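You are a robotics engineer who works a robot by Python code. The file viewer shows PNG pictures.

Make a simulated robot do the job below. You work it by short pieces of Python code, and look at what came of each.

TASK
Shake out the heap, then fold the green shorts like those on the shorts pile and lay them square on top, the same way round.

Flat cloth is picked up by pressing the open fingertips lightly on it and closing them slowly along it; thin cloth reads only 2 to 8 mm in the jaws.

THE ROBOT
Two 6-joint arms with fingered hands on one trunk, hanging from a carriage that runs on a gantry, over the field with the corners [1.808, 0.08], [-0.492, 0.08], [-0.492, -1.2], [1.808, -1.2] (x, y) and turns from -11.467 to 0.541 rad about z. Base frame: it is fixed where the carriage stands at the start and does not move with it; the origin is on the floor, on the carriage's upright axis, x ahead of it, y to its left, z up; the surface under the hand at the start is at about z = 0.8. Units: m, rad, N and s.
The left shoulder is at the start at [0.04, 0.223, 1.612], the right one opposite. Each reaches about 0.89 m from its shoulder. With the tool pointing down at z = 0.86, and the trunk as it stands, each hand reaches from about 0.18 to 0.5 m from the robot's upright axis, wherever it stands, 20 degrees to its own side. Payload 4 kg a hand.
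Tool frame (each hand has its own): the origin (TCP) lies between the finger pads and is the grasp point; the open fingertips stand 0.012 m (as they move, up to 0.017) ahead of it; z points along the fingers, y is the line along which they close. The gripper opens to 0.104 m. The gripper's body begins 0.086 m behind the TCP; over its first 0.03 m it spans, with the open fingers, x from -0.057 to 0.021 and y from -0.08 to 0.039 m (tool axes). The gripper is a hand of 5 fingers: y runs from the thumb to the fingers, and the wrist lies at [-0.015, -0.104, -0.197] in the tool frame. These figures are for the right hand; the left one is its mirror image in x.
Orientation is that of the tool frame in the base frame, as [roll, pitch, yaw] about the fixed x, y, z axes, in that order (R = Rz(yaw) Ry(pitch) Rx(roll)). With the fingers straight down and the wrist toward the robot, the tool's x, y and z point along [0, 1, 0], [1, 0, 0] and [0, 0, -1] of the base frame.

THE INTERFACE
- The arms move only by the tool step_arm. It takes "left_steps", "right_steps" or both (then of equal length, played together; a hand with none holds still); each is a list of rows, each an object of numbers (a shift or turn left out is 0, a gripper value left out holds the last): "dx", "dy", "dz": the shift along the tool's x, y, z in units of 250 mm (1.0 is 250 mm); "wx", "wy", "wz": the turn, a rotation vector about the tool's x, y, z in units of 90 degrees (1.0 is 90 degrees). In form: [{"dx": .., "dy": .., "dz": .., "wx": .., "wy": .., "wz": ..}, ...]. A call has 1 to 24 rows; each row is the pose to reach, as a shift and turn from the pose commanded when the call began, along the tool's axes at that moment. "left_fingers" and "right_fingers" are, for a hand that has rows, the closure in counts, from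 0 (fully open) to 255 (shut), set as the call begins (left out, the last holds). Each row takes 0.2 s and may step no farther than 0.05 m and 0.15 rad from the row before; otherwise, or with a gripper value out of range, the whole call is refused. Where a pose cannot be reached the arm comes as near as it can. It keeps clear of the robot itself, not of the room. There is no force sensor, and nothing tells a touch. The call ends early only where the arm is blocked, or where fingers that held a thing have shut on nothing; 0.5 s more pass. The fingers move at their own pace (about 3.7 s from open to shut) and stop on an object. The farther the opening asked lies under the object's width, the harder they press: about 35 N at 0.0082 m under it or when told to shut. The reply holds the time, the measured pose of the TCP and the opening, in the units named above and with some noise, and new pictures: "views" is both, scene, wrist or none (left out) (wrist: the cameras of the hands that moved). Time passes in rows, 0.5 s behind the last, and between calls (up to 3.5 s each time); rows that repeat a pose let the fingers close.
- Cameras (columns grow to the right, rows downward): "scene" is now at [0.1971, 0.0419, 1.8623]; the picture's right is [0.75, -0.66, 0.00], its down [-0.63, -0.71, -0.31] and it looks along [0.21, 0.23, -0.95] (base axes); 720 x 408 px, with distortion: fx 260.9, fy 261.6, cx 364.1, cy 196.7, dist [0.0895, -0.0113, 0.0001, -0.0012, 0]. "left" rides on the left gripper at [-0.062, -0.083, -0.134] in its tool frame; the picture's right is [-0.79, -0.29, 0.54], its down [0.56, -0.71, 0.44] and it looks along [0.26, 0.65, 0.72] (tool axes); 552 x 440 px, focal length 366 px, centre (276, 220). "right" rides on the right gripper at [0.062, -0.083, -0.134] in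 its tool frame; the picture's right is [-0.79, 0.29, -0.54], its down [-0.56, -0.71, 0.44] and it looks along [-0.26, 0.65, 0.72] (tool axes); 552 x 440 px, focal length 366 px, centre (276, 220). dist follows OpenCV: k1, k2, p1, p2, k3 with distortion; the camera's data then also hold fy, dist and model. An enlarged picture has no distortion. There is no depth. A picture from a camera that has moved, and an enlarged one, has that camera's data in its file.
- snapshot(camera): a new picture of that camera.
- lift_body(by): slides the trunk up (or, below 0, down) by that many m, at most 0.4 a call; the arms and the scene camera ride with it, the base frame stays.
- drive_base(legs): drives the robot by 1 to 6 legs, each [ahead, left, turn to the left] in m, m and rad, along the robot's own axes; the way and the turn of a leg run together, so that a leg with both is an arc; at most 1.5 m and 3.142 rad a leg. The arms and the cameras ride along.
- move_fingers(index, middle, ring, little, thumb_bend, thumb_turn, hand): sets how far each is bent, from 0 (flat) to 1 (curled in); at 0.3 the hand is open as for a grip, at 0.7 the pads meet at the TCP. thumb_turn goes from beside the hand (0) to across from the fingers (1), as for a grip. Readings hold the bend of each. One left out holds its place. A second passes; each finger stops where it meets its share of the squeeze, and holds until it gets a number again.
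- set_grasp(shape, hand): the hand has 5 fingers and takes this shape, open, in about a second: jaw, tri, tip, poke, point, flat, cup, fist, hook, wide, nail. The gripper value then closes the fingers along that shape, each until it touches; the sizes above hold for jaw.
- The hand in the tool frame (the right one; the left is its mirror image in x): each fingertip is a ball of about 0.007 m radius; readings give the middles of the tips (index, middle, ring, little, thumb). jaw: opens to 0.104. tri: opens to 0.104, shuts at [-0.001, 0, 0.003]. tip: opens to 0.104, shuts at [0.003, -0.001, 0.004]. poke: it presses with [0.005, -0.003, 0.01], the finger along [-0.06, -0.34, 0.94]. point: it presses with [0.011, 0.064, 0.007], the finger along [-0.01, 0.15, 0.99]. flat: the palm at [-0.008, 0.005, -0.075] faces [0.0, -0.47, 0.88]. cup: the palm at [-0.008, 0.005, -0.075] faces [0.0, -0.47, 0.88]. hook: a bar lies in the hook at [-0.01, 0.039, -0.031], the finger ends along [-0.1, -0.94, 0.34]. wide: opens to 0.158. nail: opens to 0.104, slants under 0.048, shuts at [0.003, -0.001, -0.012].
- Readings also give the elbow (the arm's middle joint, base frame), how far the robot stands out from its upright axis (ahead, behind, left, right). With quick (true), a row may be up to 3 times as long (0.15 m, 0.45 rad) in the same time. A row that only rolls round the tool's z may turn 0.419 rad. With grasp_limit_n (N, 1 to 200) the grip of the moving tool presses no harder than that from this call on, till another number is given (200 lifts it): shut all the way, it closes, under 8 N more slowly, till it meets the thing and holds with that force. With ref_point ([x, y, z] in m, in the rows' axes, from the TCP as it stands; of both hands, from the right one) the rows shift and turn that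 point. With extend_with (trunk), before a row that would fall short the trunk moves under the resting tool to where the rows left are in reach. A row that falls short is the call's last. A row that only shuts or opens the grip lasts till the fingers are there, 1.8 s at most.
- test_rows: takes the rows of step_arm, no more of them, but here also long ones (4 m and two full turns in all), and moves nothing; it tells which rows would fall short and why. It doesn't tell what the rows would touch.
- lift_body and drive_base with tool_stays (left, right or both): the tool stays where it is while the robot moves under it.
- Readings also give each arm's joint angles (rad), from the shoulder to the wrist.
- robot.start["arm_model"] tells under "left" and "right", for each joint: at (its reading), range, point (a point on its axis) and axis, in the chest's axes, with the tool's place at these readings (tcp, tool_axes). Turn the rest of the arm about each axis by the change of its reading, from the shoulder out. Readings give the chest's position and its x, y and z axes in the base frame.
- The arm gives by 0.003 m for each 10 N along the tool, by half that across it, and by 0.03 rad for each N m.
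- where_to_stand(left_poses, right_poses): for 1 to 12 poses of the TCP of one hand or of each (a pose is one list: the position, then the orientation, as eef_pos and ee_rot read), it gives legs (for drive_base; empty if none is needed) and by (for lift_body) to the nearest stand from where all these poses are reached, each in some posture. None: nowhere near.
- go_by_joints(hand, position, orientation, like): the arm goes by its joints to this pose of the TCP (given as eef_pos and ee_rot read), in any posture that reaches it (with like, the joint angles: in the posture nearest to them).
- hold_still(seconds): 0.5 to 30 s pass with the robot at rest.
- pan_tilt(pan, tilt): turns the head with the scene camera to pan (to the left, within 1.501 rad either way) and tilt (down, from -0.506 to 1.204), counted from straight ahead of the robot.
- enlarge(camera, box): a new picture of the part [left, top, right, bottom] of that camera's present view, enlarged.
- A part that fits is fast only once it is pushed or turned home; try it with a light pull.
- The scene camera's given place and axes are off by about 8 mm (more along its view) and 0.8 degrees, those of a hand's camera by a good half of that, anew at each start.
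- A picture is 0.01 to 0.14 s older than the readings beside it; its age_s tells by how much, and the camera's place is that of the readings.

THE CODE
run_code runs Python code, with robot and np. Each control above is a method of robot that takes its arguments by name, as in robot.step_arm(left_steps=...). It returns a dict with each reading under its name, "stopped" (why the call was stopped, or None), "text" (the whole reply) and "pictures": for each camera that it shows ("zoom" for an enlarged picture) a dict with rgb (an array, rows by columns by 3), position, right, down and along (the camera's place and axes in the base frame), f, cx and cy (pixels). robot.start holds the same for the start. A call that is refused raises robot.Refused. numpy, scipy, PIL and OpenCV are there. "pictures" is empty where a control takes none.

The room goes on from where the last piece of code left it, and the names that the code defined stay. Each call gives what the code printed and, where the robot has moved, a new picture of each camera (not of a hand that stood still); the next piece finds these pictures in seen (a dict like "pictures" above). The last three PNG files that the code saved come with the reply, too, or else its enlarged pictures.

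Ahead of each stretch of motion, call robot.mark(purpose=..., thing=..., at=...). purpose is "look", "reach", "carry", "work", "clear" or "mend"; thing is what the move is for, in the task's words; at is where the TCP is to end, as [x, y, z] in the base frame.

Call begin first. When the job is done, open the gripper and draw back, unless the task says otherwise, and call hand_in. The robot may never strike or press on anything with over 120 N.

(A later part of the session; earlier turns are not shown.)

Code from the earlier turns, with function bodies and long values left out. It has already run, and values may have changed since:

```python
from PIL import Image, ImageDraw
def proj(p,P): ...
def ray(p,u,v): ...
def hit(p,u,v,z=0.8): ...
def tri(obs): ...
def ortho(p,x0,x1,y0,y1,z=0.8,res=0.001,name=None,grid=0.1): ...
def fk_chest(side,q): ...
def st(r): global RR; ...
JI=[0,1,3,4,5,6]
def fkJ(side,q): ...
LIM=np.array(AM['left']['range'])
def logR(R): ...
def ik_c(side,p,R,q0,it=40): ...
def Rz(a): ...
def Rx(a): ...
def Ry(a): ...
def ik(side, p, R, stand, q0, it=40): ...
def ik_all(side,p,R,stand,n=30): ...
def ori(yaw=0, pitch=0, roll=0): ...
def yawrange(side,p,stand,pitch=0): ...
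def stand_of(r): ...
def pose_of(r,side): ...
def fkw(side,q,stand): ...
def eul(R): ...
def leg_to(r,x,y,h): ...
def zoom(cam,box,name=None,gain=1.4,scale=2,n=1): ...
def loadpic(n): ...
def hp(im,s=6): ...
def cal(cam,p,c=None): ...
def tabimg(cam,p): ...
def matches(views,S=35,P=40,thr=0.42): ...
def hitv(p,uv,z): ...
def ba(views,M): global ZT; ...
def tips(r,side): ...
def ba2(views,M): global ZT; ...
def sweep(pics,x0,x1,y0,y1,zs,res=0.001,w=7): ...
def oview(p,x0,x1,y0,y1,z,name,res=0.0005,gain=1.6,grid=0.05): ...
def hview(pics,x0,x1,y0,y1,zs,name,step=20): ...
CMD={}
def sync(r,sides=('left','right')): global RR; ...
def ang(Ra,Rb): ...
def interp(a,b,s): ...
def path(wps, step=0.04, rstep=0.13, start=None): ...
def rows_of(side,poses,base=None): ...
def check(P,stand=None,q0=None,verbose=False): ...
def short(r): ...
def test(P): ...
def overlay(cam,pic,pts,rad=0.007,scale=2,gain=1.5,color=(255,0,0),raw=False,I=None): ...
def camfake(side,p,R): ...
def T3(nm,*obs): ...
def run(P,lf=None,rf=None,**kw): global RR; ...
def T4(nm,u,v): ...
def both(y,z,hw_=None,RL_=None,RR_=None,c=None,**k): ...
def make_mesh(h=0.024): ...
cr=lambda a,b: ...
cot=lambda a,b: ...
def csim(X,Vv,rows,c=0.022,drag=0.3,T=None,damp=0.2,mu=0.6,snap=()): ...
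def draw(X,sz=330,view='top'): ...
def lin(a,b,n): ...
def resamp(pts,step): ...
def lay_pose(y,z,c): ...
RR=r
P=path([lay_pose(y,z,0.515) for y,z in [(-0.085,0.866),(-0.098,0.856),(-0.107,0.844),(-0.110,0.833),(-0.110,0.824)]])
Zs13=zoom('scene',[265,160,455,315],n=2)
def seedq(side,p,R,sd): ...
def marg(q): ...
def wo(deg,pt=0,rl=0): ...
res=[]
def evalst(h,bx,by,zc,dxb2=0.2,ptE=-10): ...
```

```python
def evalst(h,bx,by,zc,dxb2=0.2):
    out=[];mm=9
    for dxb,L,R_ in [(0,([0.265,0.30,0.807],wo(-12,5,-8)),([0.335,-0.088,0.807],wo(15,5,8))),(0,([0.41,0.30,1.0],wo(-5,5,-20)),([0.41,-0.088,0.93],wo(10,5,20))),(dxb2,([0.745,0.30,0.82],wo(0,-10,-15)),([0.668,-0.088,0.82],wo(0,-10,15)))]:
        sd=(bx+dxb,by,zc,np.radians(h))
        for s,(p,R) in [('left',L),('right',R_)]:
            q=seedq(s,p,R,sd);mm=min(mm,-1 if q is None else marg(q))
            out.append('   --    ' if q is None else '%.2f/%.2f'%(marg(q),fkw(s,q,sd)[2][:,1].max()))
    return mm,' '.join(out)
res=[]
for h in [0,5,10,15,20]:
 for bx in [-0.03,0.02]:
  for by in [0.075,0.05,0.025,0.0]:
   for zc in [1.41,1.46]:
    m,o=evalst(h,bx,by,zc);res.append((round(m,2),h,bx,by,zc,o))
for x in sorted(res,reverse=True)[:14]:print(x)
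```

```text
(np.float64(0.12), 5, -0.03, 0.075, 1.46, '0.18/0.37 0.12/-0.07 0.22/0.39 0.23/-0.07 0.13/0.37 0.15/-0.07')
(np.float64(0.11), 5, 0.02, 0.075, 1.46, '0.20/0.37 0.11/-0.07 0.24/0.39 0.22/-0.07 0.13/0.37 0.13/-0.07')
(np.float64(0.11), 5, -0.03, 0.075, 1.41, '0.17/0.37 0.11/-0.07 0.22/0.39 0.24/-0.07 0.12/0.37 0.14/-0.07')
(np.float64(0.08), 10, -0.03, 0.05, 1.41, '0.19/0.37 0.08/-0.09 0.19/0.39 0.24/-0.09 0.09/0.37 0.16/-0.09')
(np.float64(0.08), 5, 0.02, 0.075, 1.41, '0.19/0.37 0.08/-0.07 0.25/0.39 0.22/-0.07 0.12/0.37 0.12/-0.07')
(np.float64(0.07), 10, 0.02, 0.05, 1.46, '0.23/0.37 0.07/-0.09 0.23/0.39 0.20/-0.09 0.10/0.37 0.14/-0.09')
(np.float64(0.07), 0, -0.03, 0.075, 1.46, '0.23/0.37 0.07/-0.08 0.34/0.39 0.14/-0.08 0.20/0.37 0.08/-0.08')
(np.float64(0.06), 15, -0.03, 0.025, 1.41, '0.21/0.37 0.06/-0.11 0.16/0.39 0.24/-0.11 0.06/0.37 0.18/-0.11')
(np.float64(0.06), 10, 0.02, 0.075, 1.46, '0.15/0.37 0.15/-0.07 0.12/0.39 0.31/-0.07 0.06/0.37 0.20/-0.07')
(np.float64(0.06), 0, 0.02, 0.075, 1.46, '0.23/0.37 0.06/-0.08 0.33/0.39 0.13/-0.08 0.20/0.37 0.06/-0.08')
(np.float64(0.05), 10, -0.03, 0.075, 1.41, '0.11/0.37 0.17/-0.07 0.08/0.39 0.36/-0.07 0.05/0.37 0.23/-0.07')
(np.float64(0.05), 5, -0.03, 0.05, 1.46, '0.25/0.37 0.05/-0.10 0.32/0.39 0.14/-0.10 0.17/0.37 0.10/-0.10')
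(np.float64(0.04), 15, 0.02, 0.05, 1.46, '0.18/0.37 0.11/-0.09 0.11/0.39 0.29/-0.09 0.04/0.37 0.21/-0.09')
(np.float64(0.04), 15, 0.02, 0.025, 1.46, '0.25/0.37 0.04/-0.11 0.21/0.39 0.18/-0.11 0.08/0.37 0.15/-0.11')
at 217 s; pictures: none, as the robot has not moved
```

```python
robot.mark(purpose='clear',thing='the green shorts, lying flat',at=[0.29,-0.02,1.0])
pl,pr_=CMD['left'][0],CMD['right'][0]
r=run(path([{'left':(pl,None),'right':(pr_,None),'n':1}]),lf=150,rf=150)
ST=(0.0,0.07,1.46,np.radians(5));sd0=stand_of(RR)
def to_now(p,R,ST,sd0):
    Rd=Rz(sd0[3]-ST[3]);return np.array(sd0[:3])+Rd@(np.array(p)-np.array(ST[:3])),Rd@R
HL=([0.25,0.29,0.93],wo(-12,5,-8));HR=([0.32,-0.09,0.92],wo(15,5,8))
tl,tr_=to_now(*HL,ST,sd0),to_now(*HR,ST,sd0);print(tl[0],tr_[0])
P=path([{'left':(pl+[-0.03,0,0.004],None),'right':(pr_+[0.025,0,0.004],None),'n':2},{'left':(pl+[-0.045,0.01,0.07],ori(-75,20)),'right':(pr_+[0.04,0.01,0.07],ori(75,20)),'step':0.035},{'left':tl,'right':tr_}])
check(P);r=run(P)
print(r['stands out'])
Zs14=zoom('scene',[265,160,455,315],n=2)
oview(cal('scene',Zs14),0.15,0.85,-0.16,0.42,0.803,'o.png',res=0.0006,gain=1.5)
```

```text
t 218.1 stopped None | L [0.3449, -0.1098, 0.8237] 0.0432 | R [0.6861, -0.1101, 0.8227] 0.0445 | chest [0.4995, -0.2997, 1.5299]
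[ 0.304 -0.03   1.   ] [0.689 0.004 0.99 ]
left 13 rows; bad [] maxjump 0.21 margin 0.15 end [-0.645 -0.04   0.     2.22   0.373 -0.932 -0.415]
right 13 rows; bad [] maxjump 0.22 margin 0.04 end [-0.545 -0.153  0.     2.127  0.227 -0.909 -0.337]
t 221.2 stopped None | L [0.3037, -0.0294, 0.9996] 0.0433 | R [0.69, 0.0033, 0.9886] 0.0445 | chest [0.4994, -0.2998, 1.5299]
[0.37, 0.21, 0.32, 0.3]
at 221 s; pictures: scene, right, left, o.png
```

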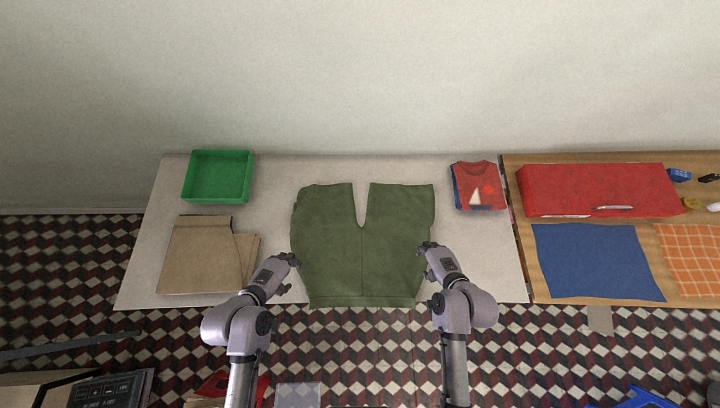

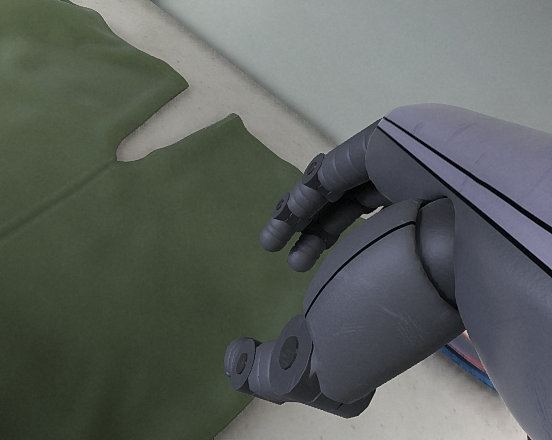

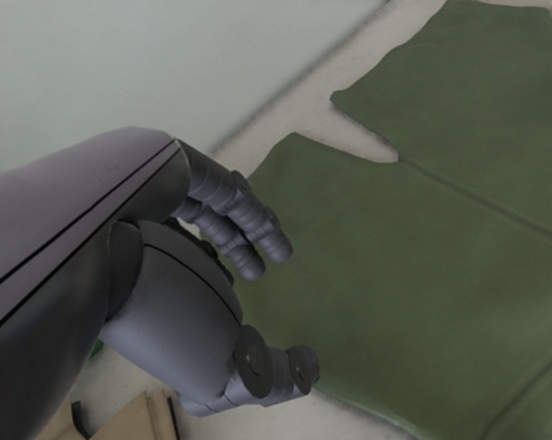

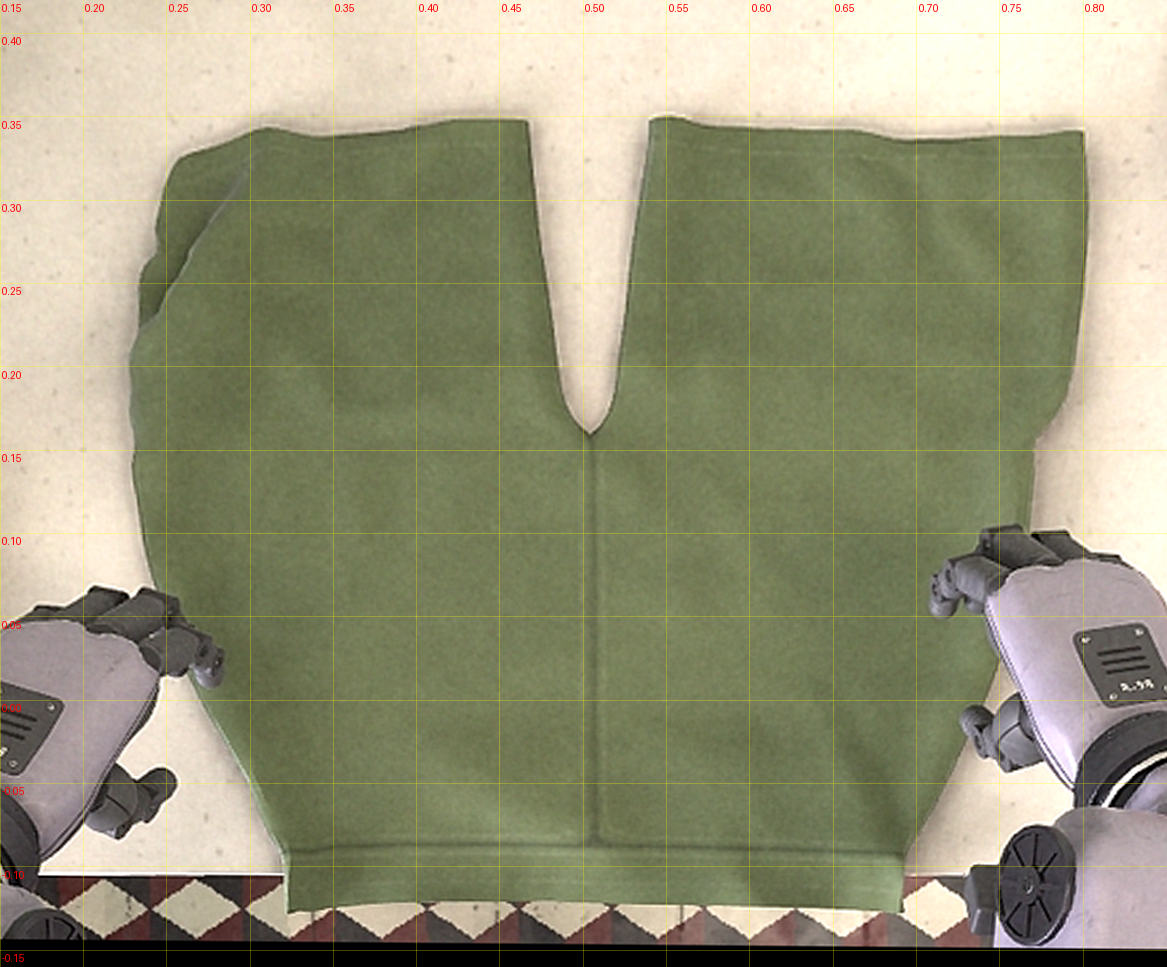

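```python
def sweepleg(sd,leg,body):
    out=[]
    for s in np.linspace(0,1,11):
        th=leg[2]*s
        V=np.eye(2) if abs(th)<1e-6 else np.array([[np.sin(th),-(1-np.cos(th))],[1-np.cos(th),np.sin(th)]])/th
        c=np.array(sd[:2])+Rz(sd[3])[:2,:2]@(V@np.array(leg[:2])*s)
        pts=c+np.array(body)@Rz(sd[3]+th)[:2,:2].T;out.append(np.r_[c,pts[:,1].max()])
    return np.array(out)
leg=leg_to(RR,ST[0],ST[1],ST[3]);sw=sweepleg(stand_of(RR),leg,[[0.37,0.27],[0.2,0.33],[-0.21,0.3],[0.37,-0.3]]);print(leg,sw)
assert sw[:,2].max()<0.45 and sw[:,1].max()<0.08
robot.mark(purpose='reach',thing='left edge of the green shorts, for the centre fold',at=[0.265,0.30,0.807])
r=robot.drive_base(legs=[leg]);sync(r);st(r)
r=robot.lift_body(by=-0.07);sync(r);short(r)
Zl15=zoom('left',[220,200,460,440],'z.png',gain=2.0,n=2)
Zr15=zoom('right',[90,200,330,440],'z2.png',gain=1.8,n=2)
```

```text
[-0.07372446285033392, 0.677581992480534, -1.4755300348552935] [[ 0.499 -0.3    0.072]
 [ 0.431 -0.302  0.106]
 [ 0.364 -0.293  0.14 ]
 [ 0.298 -0.275  0.175]
 [ 0.236 -0.248  0.21 ]
 [ 0.178 -0.211  0.244]
 [ 0.127 -0.167  0.275]
 [ 0.082 -0.115  0.305]
 [ 0.046 -0.058  0.331]
 [ 0.018  0.004  0.372]
 [ 0.     0.07   0.416]]
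stopped None; time_s 225.3; left_eef_pos [-0.213, 0.2257, 0.9996]; left_ee_rot [3.05, 0.141, 2.368]; left_grip_width 0.0433; right_eef_pos [0.1479, 0.084, 0.9888]; right_ee_rot [3.057, -0.137, 2.862]; right_grip_width 0.0445; left_joint angles [-0.648, -0.037, 0.0, 2.22, 0.377, -0.925, -0.412]; right_joint angles [-0.546, -0.148, 0.0, 2.124, 0.229, -0.908, -0.335]; robot x, y, heading [-0.1542, -0.0987, 1.104]; chest position [-0.1574, -0.1027, 1.5299]; head pan, tilt [0.0, 1.199]; 
t 226.7 stopped None | L [-0.2139, 0.2259, 0.9302] 0.0433 | R [0.1469, 0.0842, 0.919] 0.0445 | chest [-0.158, -0.1025, 1.4598]
at 227 s; pictures: scene, right, left, z.png, z2.png
```

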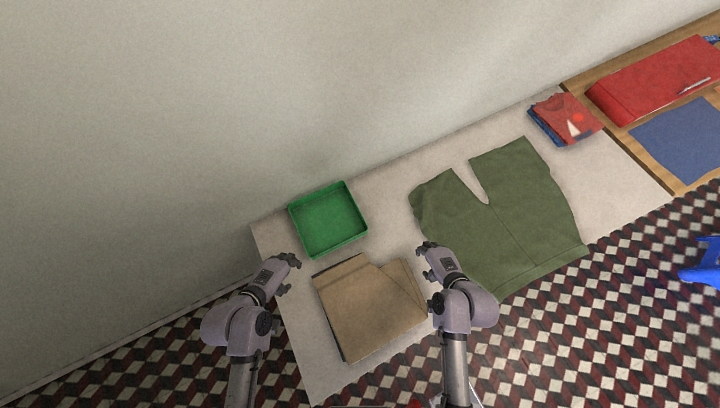

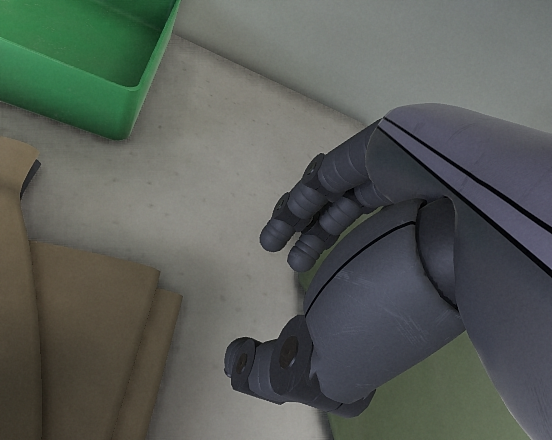

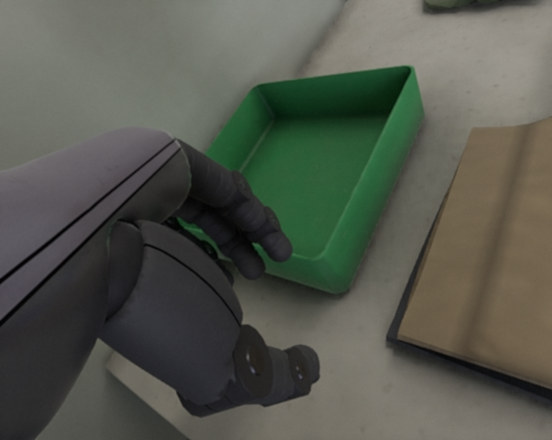

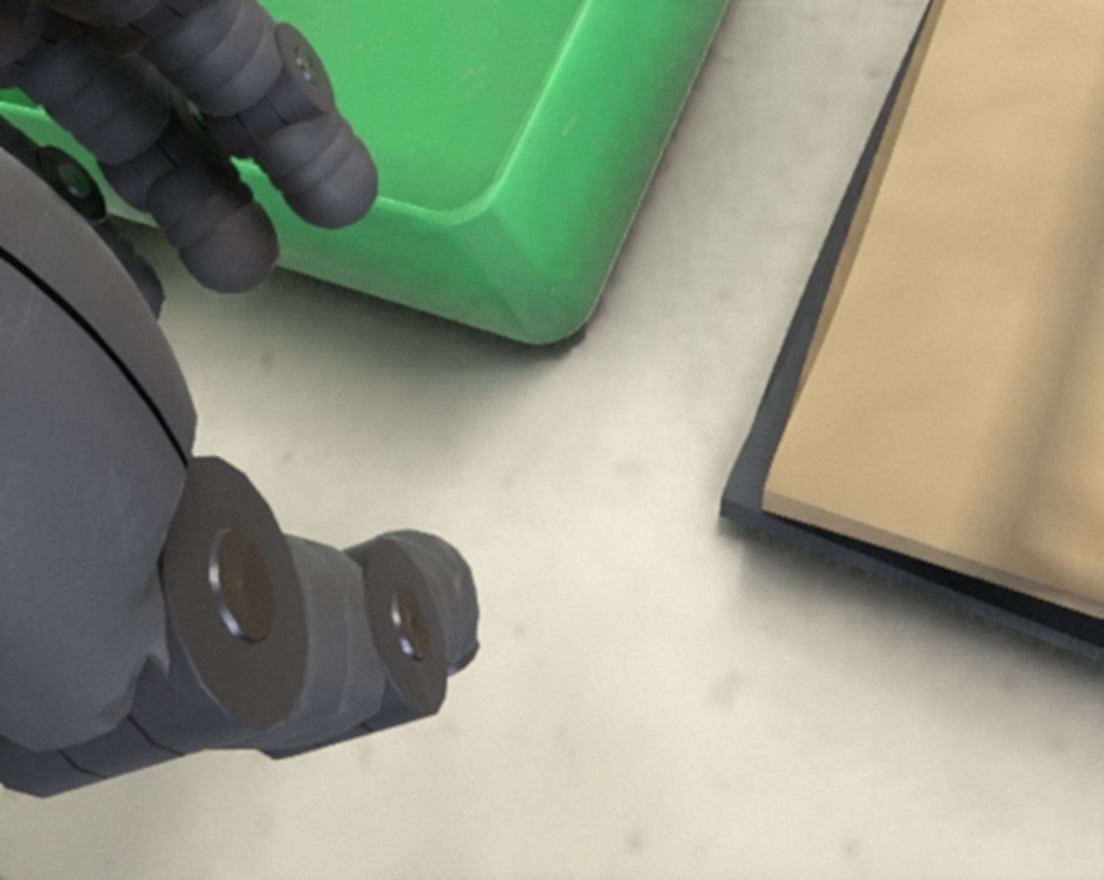

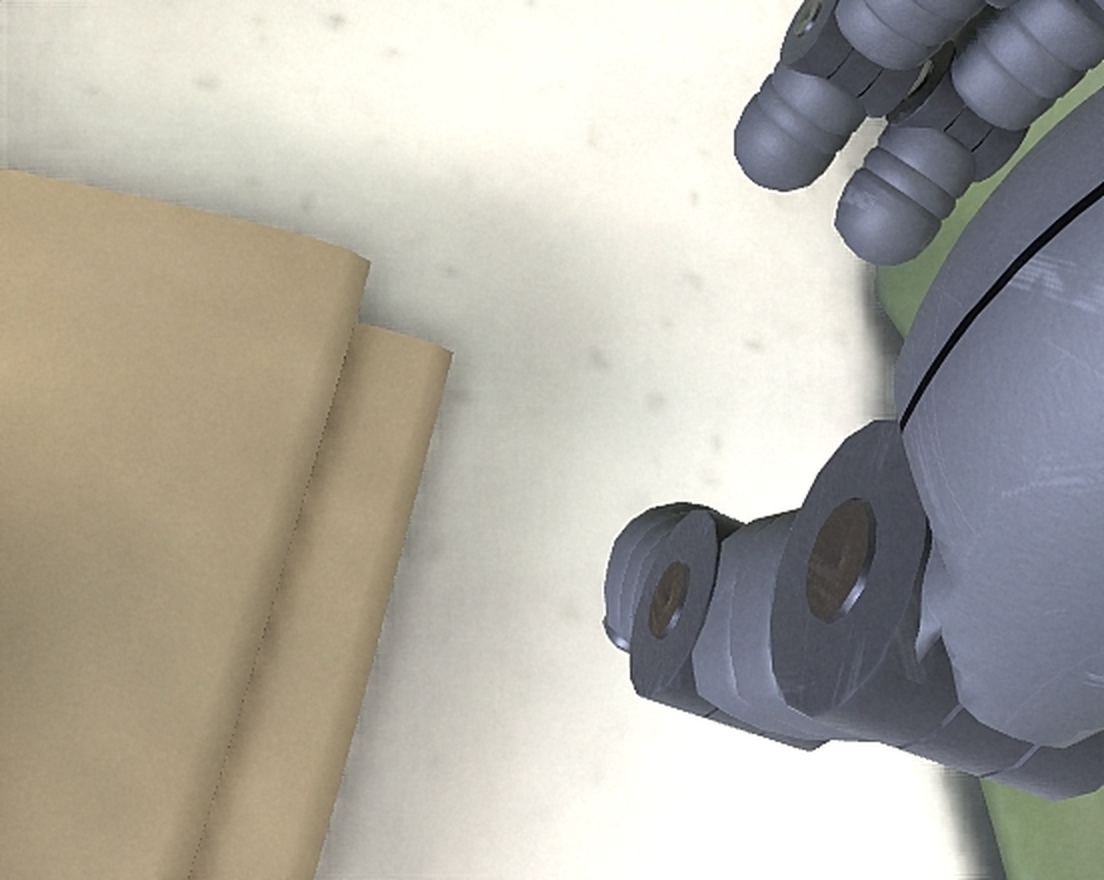

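```python
def evalst(h,bx,by,zc,dxb2=0.19):
    out=[];mm=9
    for dxb,L,R_ in [(0,([0.335,-0.088,0.807],wo(176,-4,-9)),([0.265,0.295,0.807],wo(180,-4,9))),(0,([0.41,-0.088,0.93],wo(172,5,-20)),([0.41,0.295,1.0],wo(183,5,20))),(dxb2,([0.672,-0.088,0.82],wo(175,25,-12)),([0.755,0.295,0.82],wo(185,25,12)))]:
        sd=(bx+dxb,by,zc,np.radians(h))
        for s,(p,R) in [('left',L),('right',R_)]:
            q=seedq(s,p,R,sd);mm=min(mm,-1 if q is None else marg(q))
            out.append('   --    ' if q is None else '%.2f/%.2f'%(marg(q),fkw(s,q,sd)[2][:,1].max()))
    return mm,' '.join(out)
res=[]
for h in [180,176,172,168]:
 for bx in [0.76,0.81]:
  for by in [0.075,0.05,0.025]:
   for zc in [1.42,1.46]:
    m,o=evalst(h,bx,by,zc);res.append((round(m,2),h,bx,by,zc,o))
for x in sorted(res,reverse=True)[:10]:print(x)
a=cal('scene',seen['scene'])
print(RR['stands out'],RR['left_elbow'])
Zt=zoom('scene',[560,20,720,160],'z.png',gain=1.2)
```

```text
(np.float64(0.09), 176, 0.81, 0.075, 1.46, '0.09/-0.07 0.10/0.34 0.19/-0.07 0.22/0.38 0.18/-0.07 0.37/0.37')
(np.float64(0.09), 172, 0.81, 0.05, 1.46, '0.09/-0.10 0.09/0.34 0.16/-0.10 0.23/0.38 0.13/-0.10 0.40/0.37')
(np.float64(0.08), 176, 0.81, 0.075, 1.42, '0.08/-0.07 0.09/0.34 0.18/-0.07 0.22/0.38 0.13/-0.07 0.33/0.37')
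(np.float64(0.08), 176, 0.76, 0.075, 1.46, '0.08/-0.07 0.10/0.34 0.17/-0.07 0.24/0.38 0.22/-0.07 0.42/0.38')
(np.float64(0.08), 168, 0.81, 0.025, 1.46, '0.09/-0.12 0.08/0.34 0.12/-0.12 0.24/0.38 0.08/-0.12 0.43/0.37')
(np.float64(0.07), 172, 0.81, 0.05, 1.42, '0.08/-0.10 0.08/0.34 0.15/-0.10 0.24/0.38 0.07/-0.10 0.38/0.37')
(np.float64(0.07), 172, 0.76, 0.05, 1.46, '0.07/-0.10 0.09/0.34 0.12/-0.10 0.28/0.38 0.20/-0.10 0.46/0.37')
(np.float64(0.06), 176, 0.76, 0.075, 1.42, '0.06/-0.07 0.08/0.34 0.17/-0.07 0.16/0.38 0.15/-0.07 0.32/0.37')
(np.float64(0.05), 172, 0.81, 0.075, 1.46, '0.15/-0.07 0.05/0.34 0.26/-0.07 0.12/0.38 0.21/-0.07 0.32/0.37')
(np.float64(0.05), 172, 0.76, 0.05, 1.42, '0.05/-0.10 0.08/0.34 0.11/-0.10 0.21/0.38 0.09/-0.10 0.37/0.37')
[0.37, 0.21, 0.32, 0.3] [-0.41, -0.136, 1.167]
at 227 s; pictures: z.png
```

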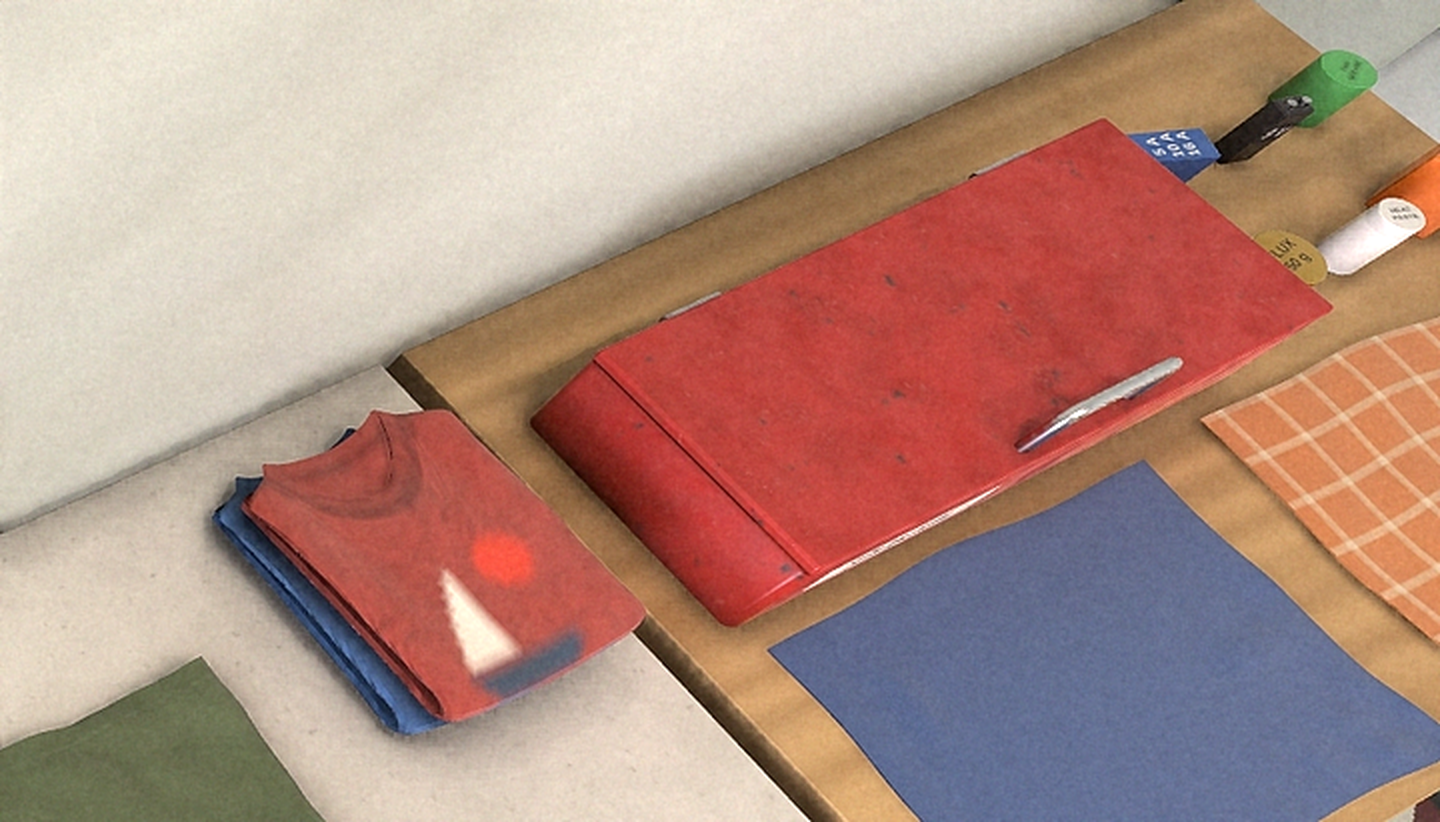

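```python
ST=(0.81,0.072,1.46,np.radians(176))
leg=leg_to(RR,ST[0],ST[1],ST[3]);sw=sweepleg(stand_of(RR),leg,[[0.37,0.27],[0.2,-0.31],[-0.21,-0.3],[0.37,-0.27]]);print(leg,sw)
assert sw[:,2].max()<0.45 and sw[:,1].max()<0.08
robot.mark(purpose='reach',thing='left edge of the green shorts, for the centre fold',at=[0.265,0.295,0.807])
r=robot.drive_base(legs=[leg]);sync(r);print(r['text'])
```

```text
[-0.3860087679757855, -1.0963695906898374, 1.968208567981069] [[-0.158 -0.102  0.349]
 [-0.07  -0.178  0.251]
 [ 0.031 -0.235  0.154]
 [ 0.142 -0.27   0.13 ]
 [ 0.257 -0.284  0.152]
 [ 0.373 -0.275  0.18 ]
 [ 0.484 -0.243  0.213]
 [ 0.588 -0.19   0.25 ]
 [ 0.679 -0.118  0.289]
 [ 0.754 -0.029  0.328]
 [ 0.81   0.072  0.395]]
time_s: 232.8
left_eef_pos: [0.5225, -0.1084, 0.9297]
left_ee_rot: [3.052, 0.141, -1.95]
left_grip_width: 0.0433
left_shape: jaw
left_bend: [0.54, 0.54, 0.53, 0.54, 0.53, 1.0]
left_fingertips: [[-0.0089, 0.0275, 0.005], [0.0098, 0.0284, 0.0039], [0.0287, 0.0293, -0.0006], [0.0487, 0.0289, -0.0133], [0.0006, -0.0308, 0.0033]]
left_joint angles: [-0.648, -0.037, 0.0, 2.22, 0.375, -0.925, -0.412]
left_elbow: [0.932, -0.15, 1.167]
right_eef_pos: [0.5141, 0.279, 0.9186]
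right_ee_rot: [3.057, -0.139, -1.456]
right_grip_width: 0.0445
right_shape: jaw
right_bend: [0.54, 0.54, 0.53, 0.54, 0.52, 1.0]
right_fingertips: [[0.0078, 0.0289, 0.0041], [-0.0097, 0.0285, 0.0032], [-0.0284, 0.0294, 0.0007], [-0.0491, 0.0286, -0.0119], [-0.0001, -0.03, 0.0036]]
right_joint angles: [-0.546, -0.148, 0.0, 2.124, 0.229, -0.909, -0.335]
right_elbow: [0.927, 0.233, 1.153]
trunk travel left (down, up): [-0.633, 0.167]
robot x, y, heading: [0.8009, 0.068, 3.07]
stands out: [0.37, 0.21, 0.32, 0.3]
chest position: [0.8039, 0.0696, 1.4598]
chest axes: [[-0.9974, 0.0716, -0.0001], [-0.0716, -0.9974, -0.0001], [-0.0001, -0.0001, 1.0]]
head pan, tilt: [0.0, 1.199]
cut short: leg 1
at 233 s; pictures: scene, right, left
```

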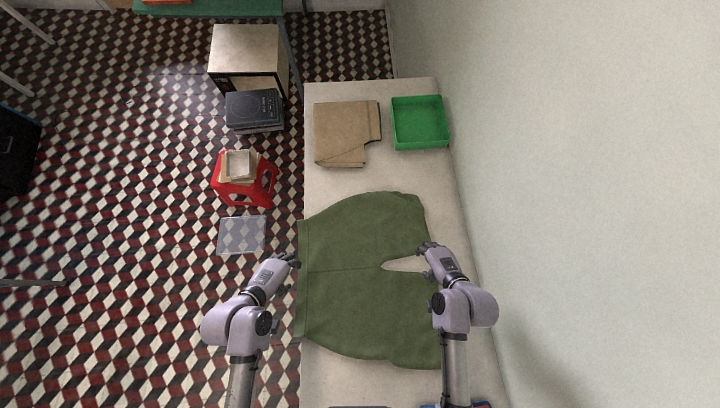

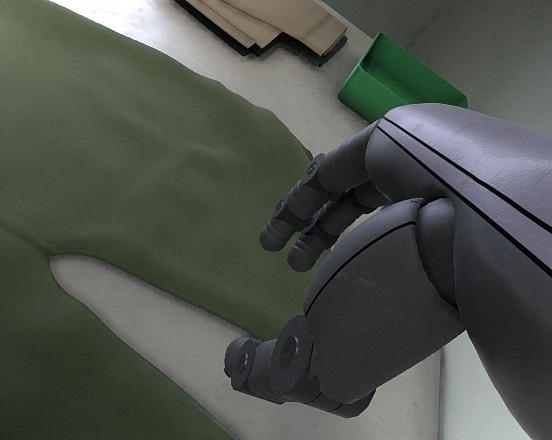

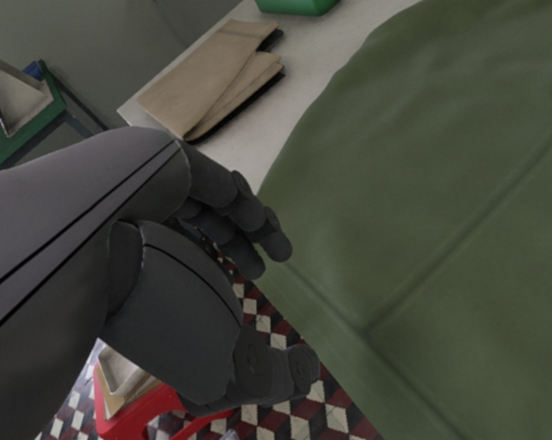

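```python
Zp=zoom('left',[120,10,300,150],'z3.png',gain=1.8,n=2)
Zs15=zoom('scene',[285,180,445,290],n=2)
GL=np.array([0.340,-0.088,0.807]);GR=np.array([0.268,0.295,0.807]);RGL=wo(176,-4,-9);RGR=wo(180,-4,9)
P=path([{'left':(GL+[0.0,0,0.06],RGL),'right':(GR+[0.0,0,0.06],RGR)}]);check(P)
r=run(P,lf=135,rf=125)
Zl15=zoom('left',[200,200,440,440],n=2);Zr15=zoom('right',[90,200,330,440],n=2)
overlay('left',Zl15,GL+np.array(r['left_fingertips'])@RGL.T,gain=2.2).save('z.png')
overlay('right',Zr15,GR+np.array(r['right_fingertips'])@RGR.T,gain=1.8).save('z2.png')
print(GL+np.array(r['left_fingertips'])@RGL.T,GR+np.array(r['right_fingertips'])@RGR.T,r['stands out'])
Image.open('z3.png').save('z3.png')
```

```text
left 7 rows; bad [] maxjump 0.12 margin 0.06 end [-0.049 -0.132  0.     1.582  0.021 -0.956  0.006]
right 7 rows; bad [] maxjump 0.19 margin 0.05 end [ 0.262 -0.096  0.     1.213  0.092 -0.907 -0.052]
t 235.4 stopped None | L [0.341, -0.0884, 0.8673] 0.0479 | R [0.269, 0.2942, 0.8666] 0.0522 | chest [0.8039, 0.0697, 1.4598]
[[ 0.31  -0.078  0.802]
 [ 0.309 -0.095  0.799]
 [ 0.306 -0.114  0.801]
 [ 0.304 -0.138  0.809]
 [ 0.372 -0.09   0.806]] [[0.235 0.285 0.803]
 [0.235 0.304 0.8  ]
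 [0.234 0.324 0.8  ]
 [0.234 0.346 0.808]
 [0.302 0.295 0.807]] [0.62, 0.09, 0.28, 0.28]
at 235 s; pictures: scene, right, left, z.png, z2.png, z3.png
```

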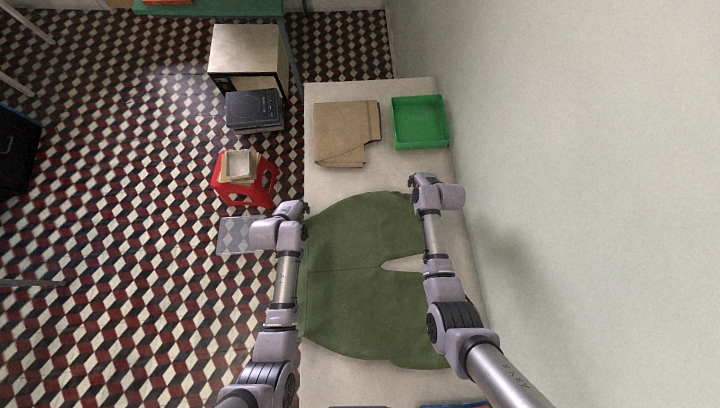

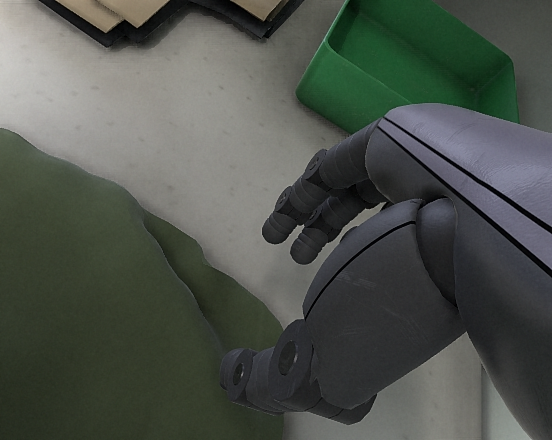

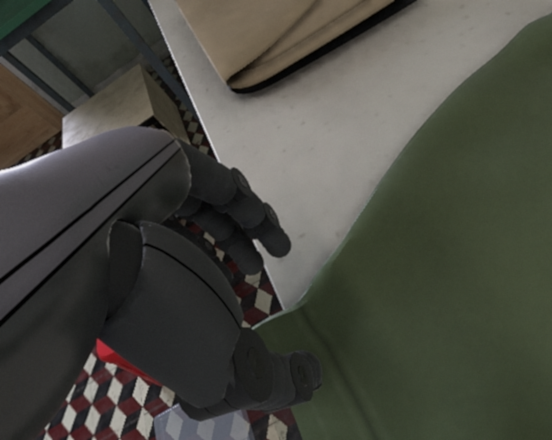

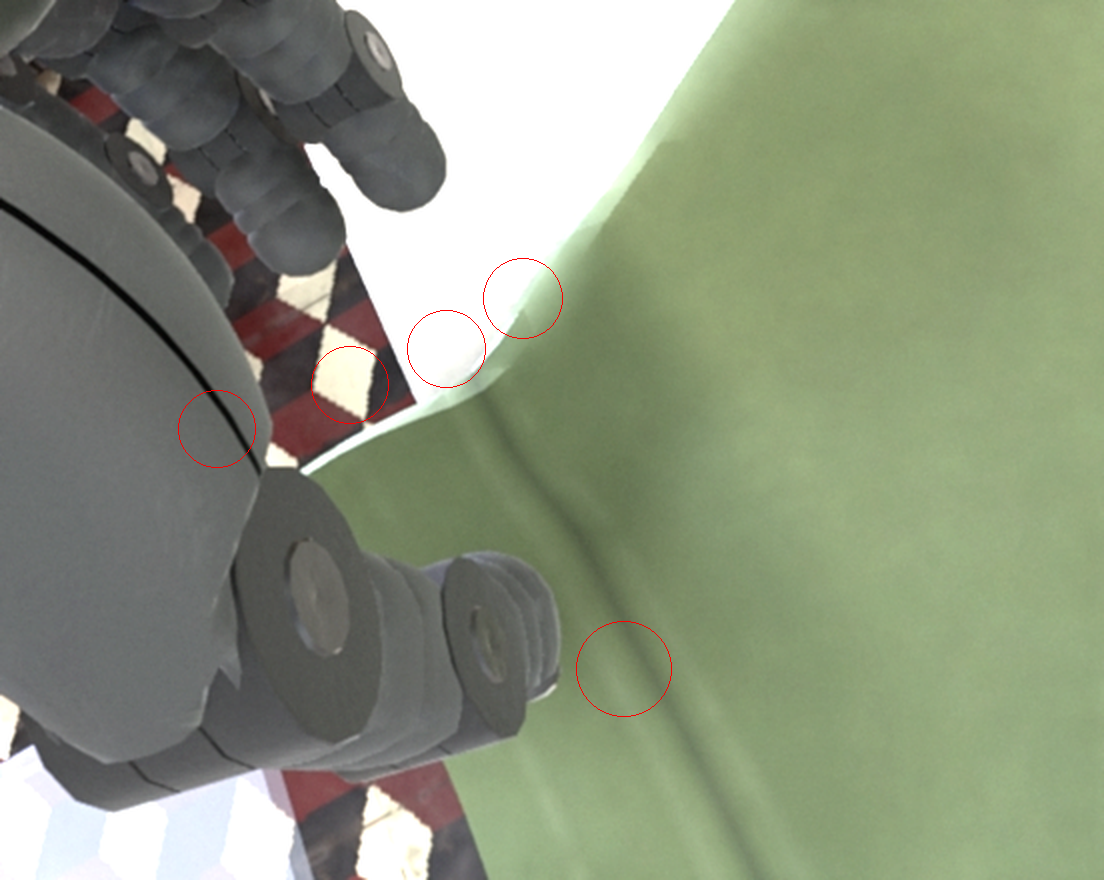

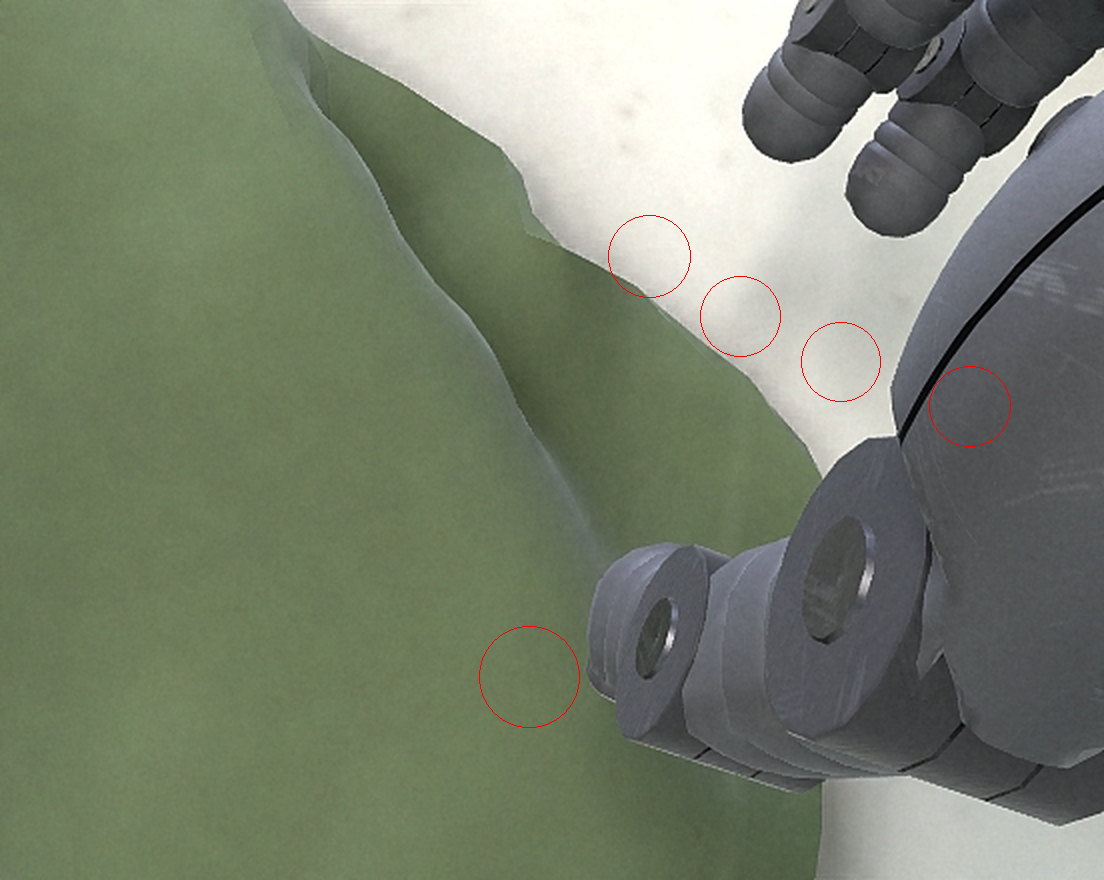

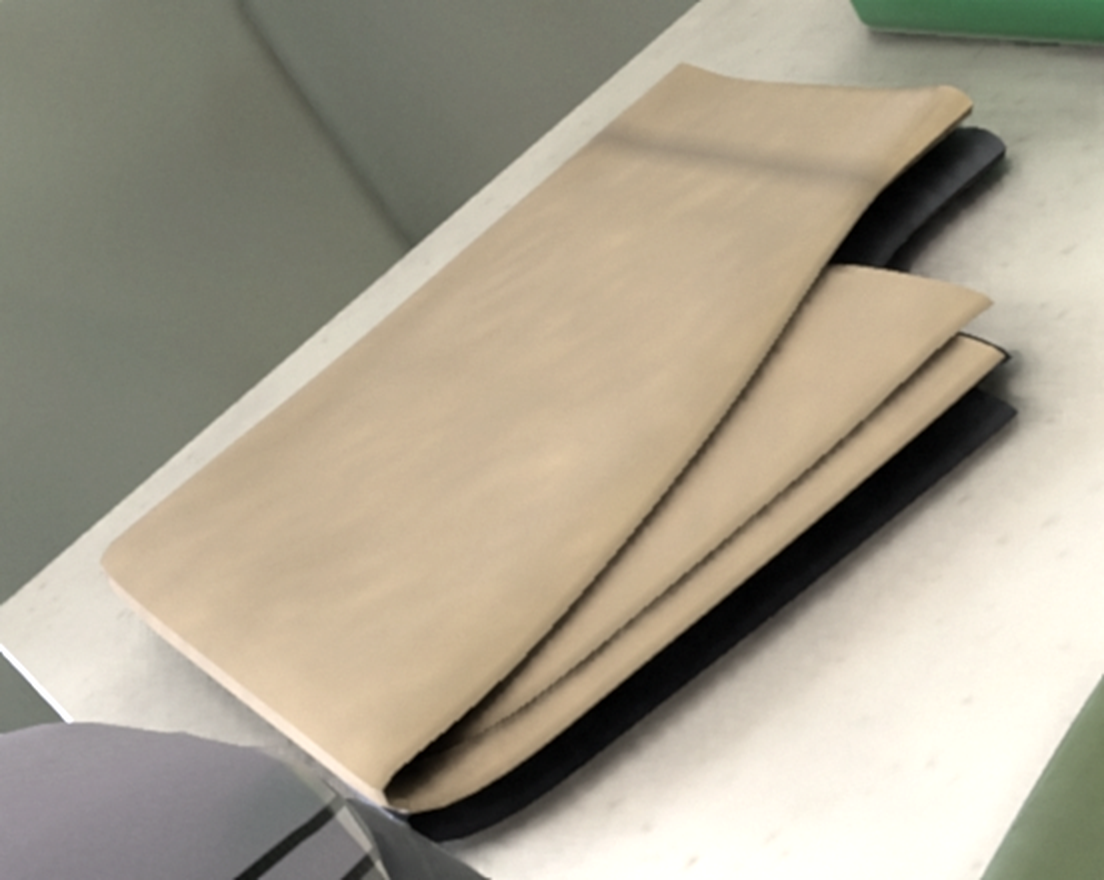

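```python
GL=np.array([0.333,-0.089,0.8095]);GR=np.array([0.257,0.303,0.8095]);RGL=wo(176,-2,-9);RGR=wo(180,-2,9)
P=path([{'left':(GL+[0,0,0.012],RGL),'right':(GR+[0,0,0.012],RGR),'n':4},{'left':(GL,RGL),'right':(GR,RGR),'n':3}]);check(P)
r=run(P,lf=155,rf=175)
print(tips(r,'left'),tips(r,'right'),r['left_bend'],r['right_bend'])
Zl15=zoom('left',[180,200,420,440],'z.png',gain=2.2,scale=1.6);Zr15=zoom('right',[130,200,370,440],'z2.png',gain=1.8,scale=1.6)
```

```text
left 7 rows; bad [] maxjump 0.05 margin 0.06 end [-0.005 -0.106  0.     1.337  0.057 -0.721 -0.009]
right 7 rows; bad [] maxjump 0.07 margin 0.10 end [ 0.357 -0.067  0.     0.88   0.17  -0.638 -0.118]
t 237.3 stopped None | L [0.3315, -0.0891, 0.8133] 0.0396 | R [0.2553, 0.302, 0.8126] 0.0304 | chest [0.8035, 0.0697, 1.4601]
  off left [-0.002 -0.     0.004] 0.006
  off right [-0.002 -0.001  0.003] 0.007
[[ 0.306 -0.078  0.809]
 [ 0.306 -0.097  0.808]
 [ 0.302 -0.115  0.808]
 [ 0.3   -0.137  0.817]
 [ 0.361 -0.09   0.811]] [[0.232 0.294 0.809]
 [0.236 0.311 0.808]
 [0.235 0.329 0.808]
 [0.23  0.351 0.815]
 [0.28  0.301 0.811]] [0.54, 0.57, 0.54, 0.54, 0.54, 1.0] [0.57, 0.61, 0.6, 0.58, 0.59, 1.0]
at 237 s; pictures: scene, right, left, z.png, z2.png
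```

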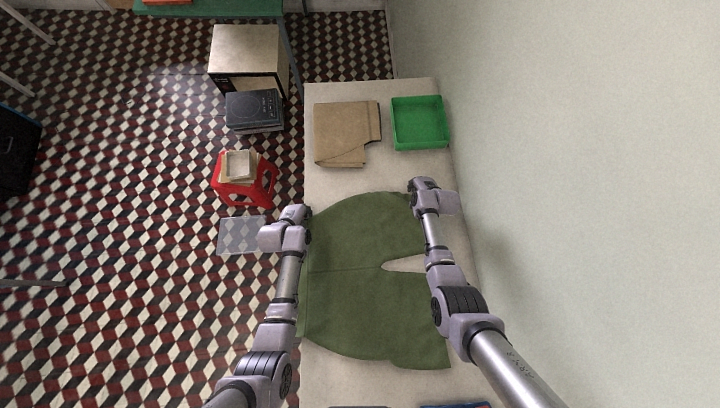

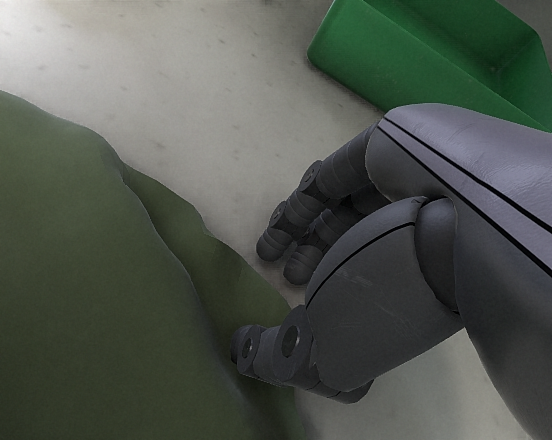

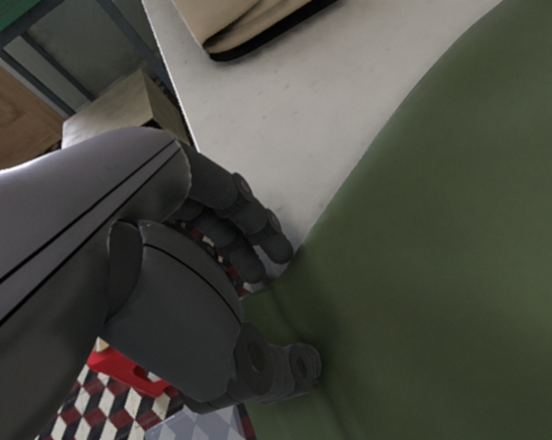

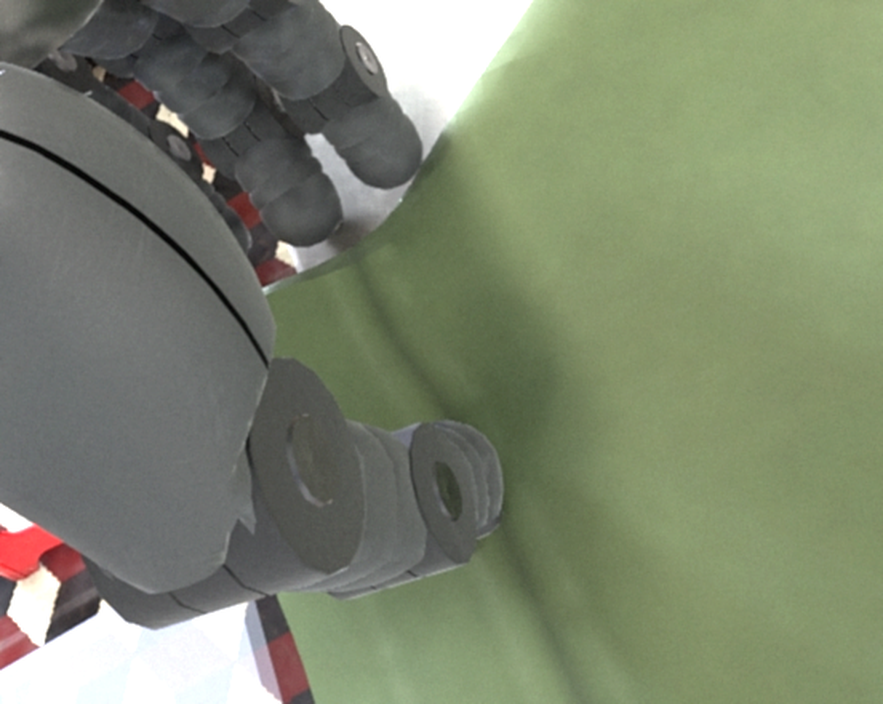

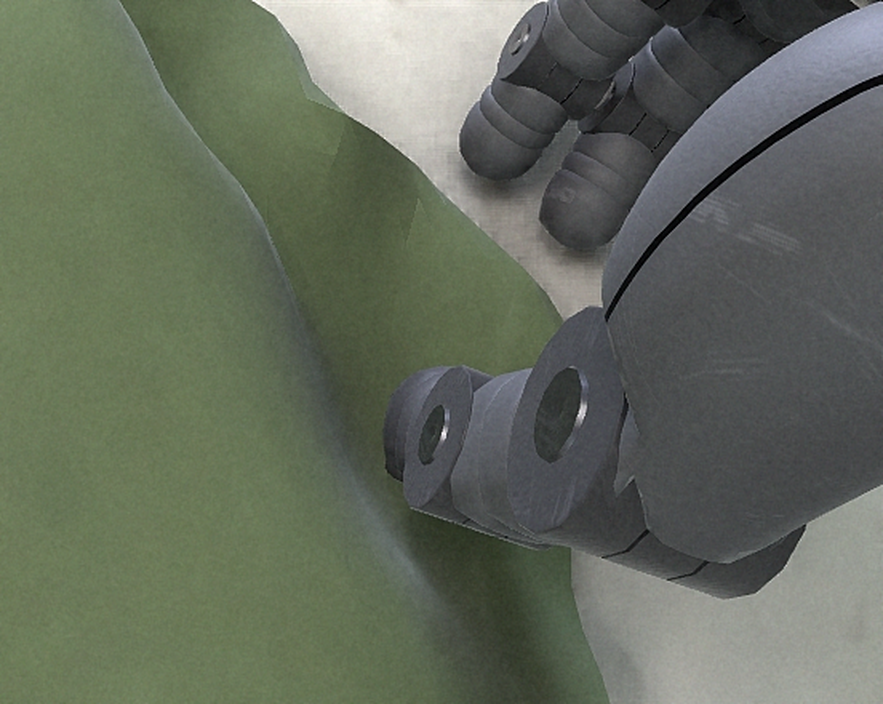

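```python
ZT=0.800
GL[2]=0.8118;GR[2]=0.8112
r=run(path([{'left':(GL,RGL),'right':(GR,RGR),'n':1},{'left':(GL,RGL),'right':(GR,RGR),'n':1}]),lf=255,rf=255)
print(r['left_bend'],r['right_bend'])
robot.mark(purpose='work',thing='the green shorts: fold in half along the centre seam',at=[0.755,0.303,0.82])
r=run(path([{'left':(GL+[0.008,0,0.04],RGL),'right':(GR+[0.005,0,0.05],RGR),'n':3}]))
Zl15=zoom('left',[180,200,420,440],'z.png',gain=2.2,scale=1.6);Zr15=zoom('right',[130,200,370,440],'z2.png',gain=1.8,scale=1.6)
```

```text
t 238.2 stopped None | L [0.3313, -0.0893, 0.814] 0.0211 | R [0.2545, 0.3023, 0.8138] 0.0095 | chest [0.8033, 0.0697, 1.4598]
  off right [-0.003 -0.001  0.003] 0.007
[0.65, 0.63, 0.62, 0.62, 0.61, 1.0] [0.65, 0.66, 0.65, 0.66, 0.67, 1.0]
t 240.2 stopped None | L [0.3409, -0.0887, 0.8518] 0.0 | R [0.2615, 0.3026, 0.8609] 0.0 | chest [0.8039, 0.0698, 1.4598]
at 241 s; pictures: scene, right, left, z.png, z2.png
```

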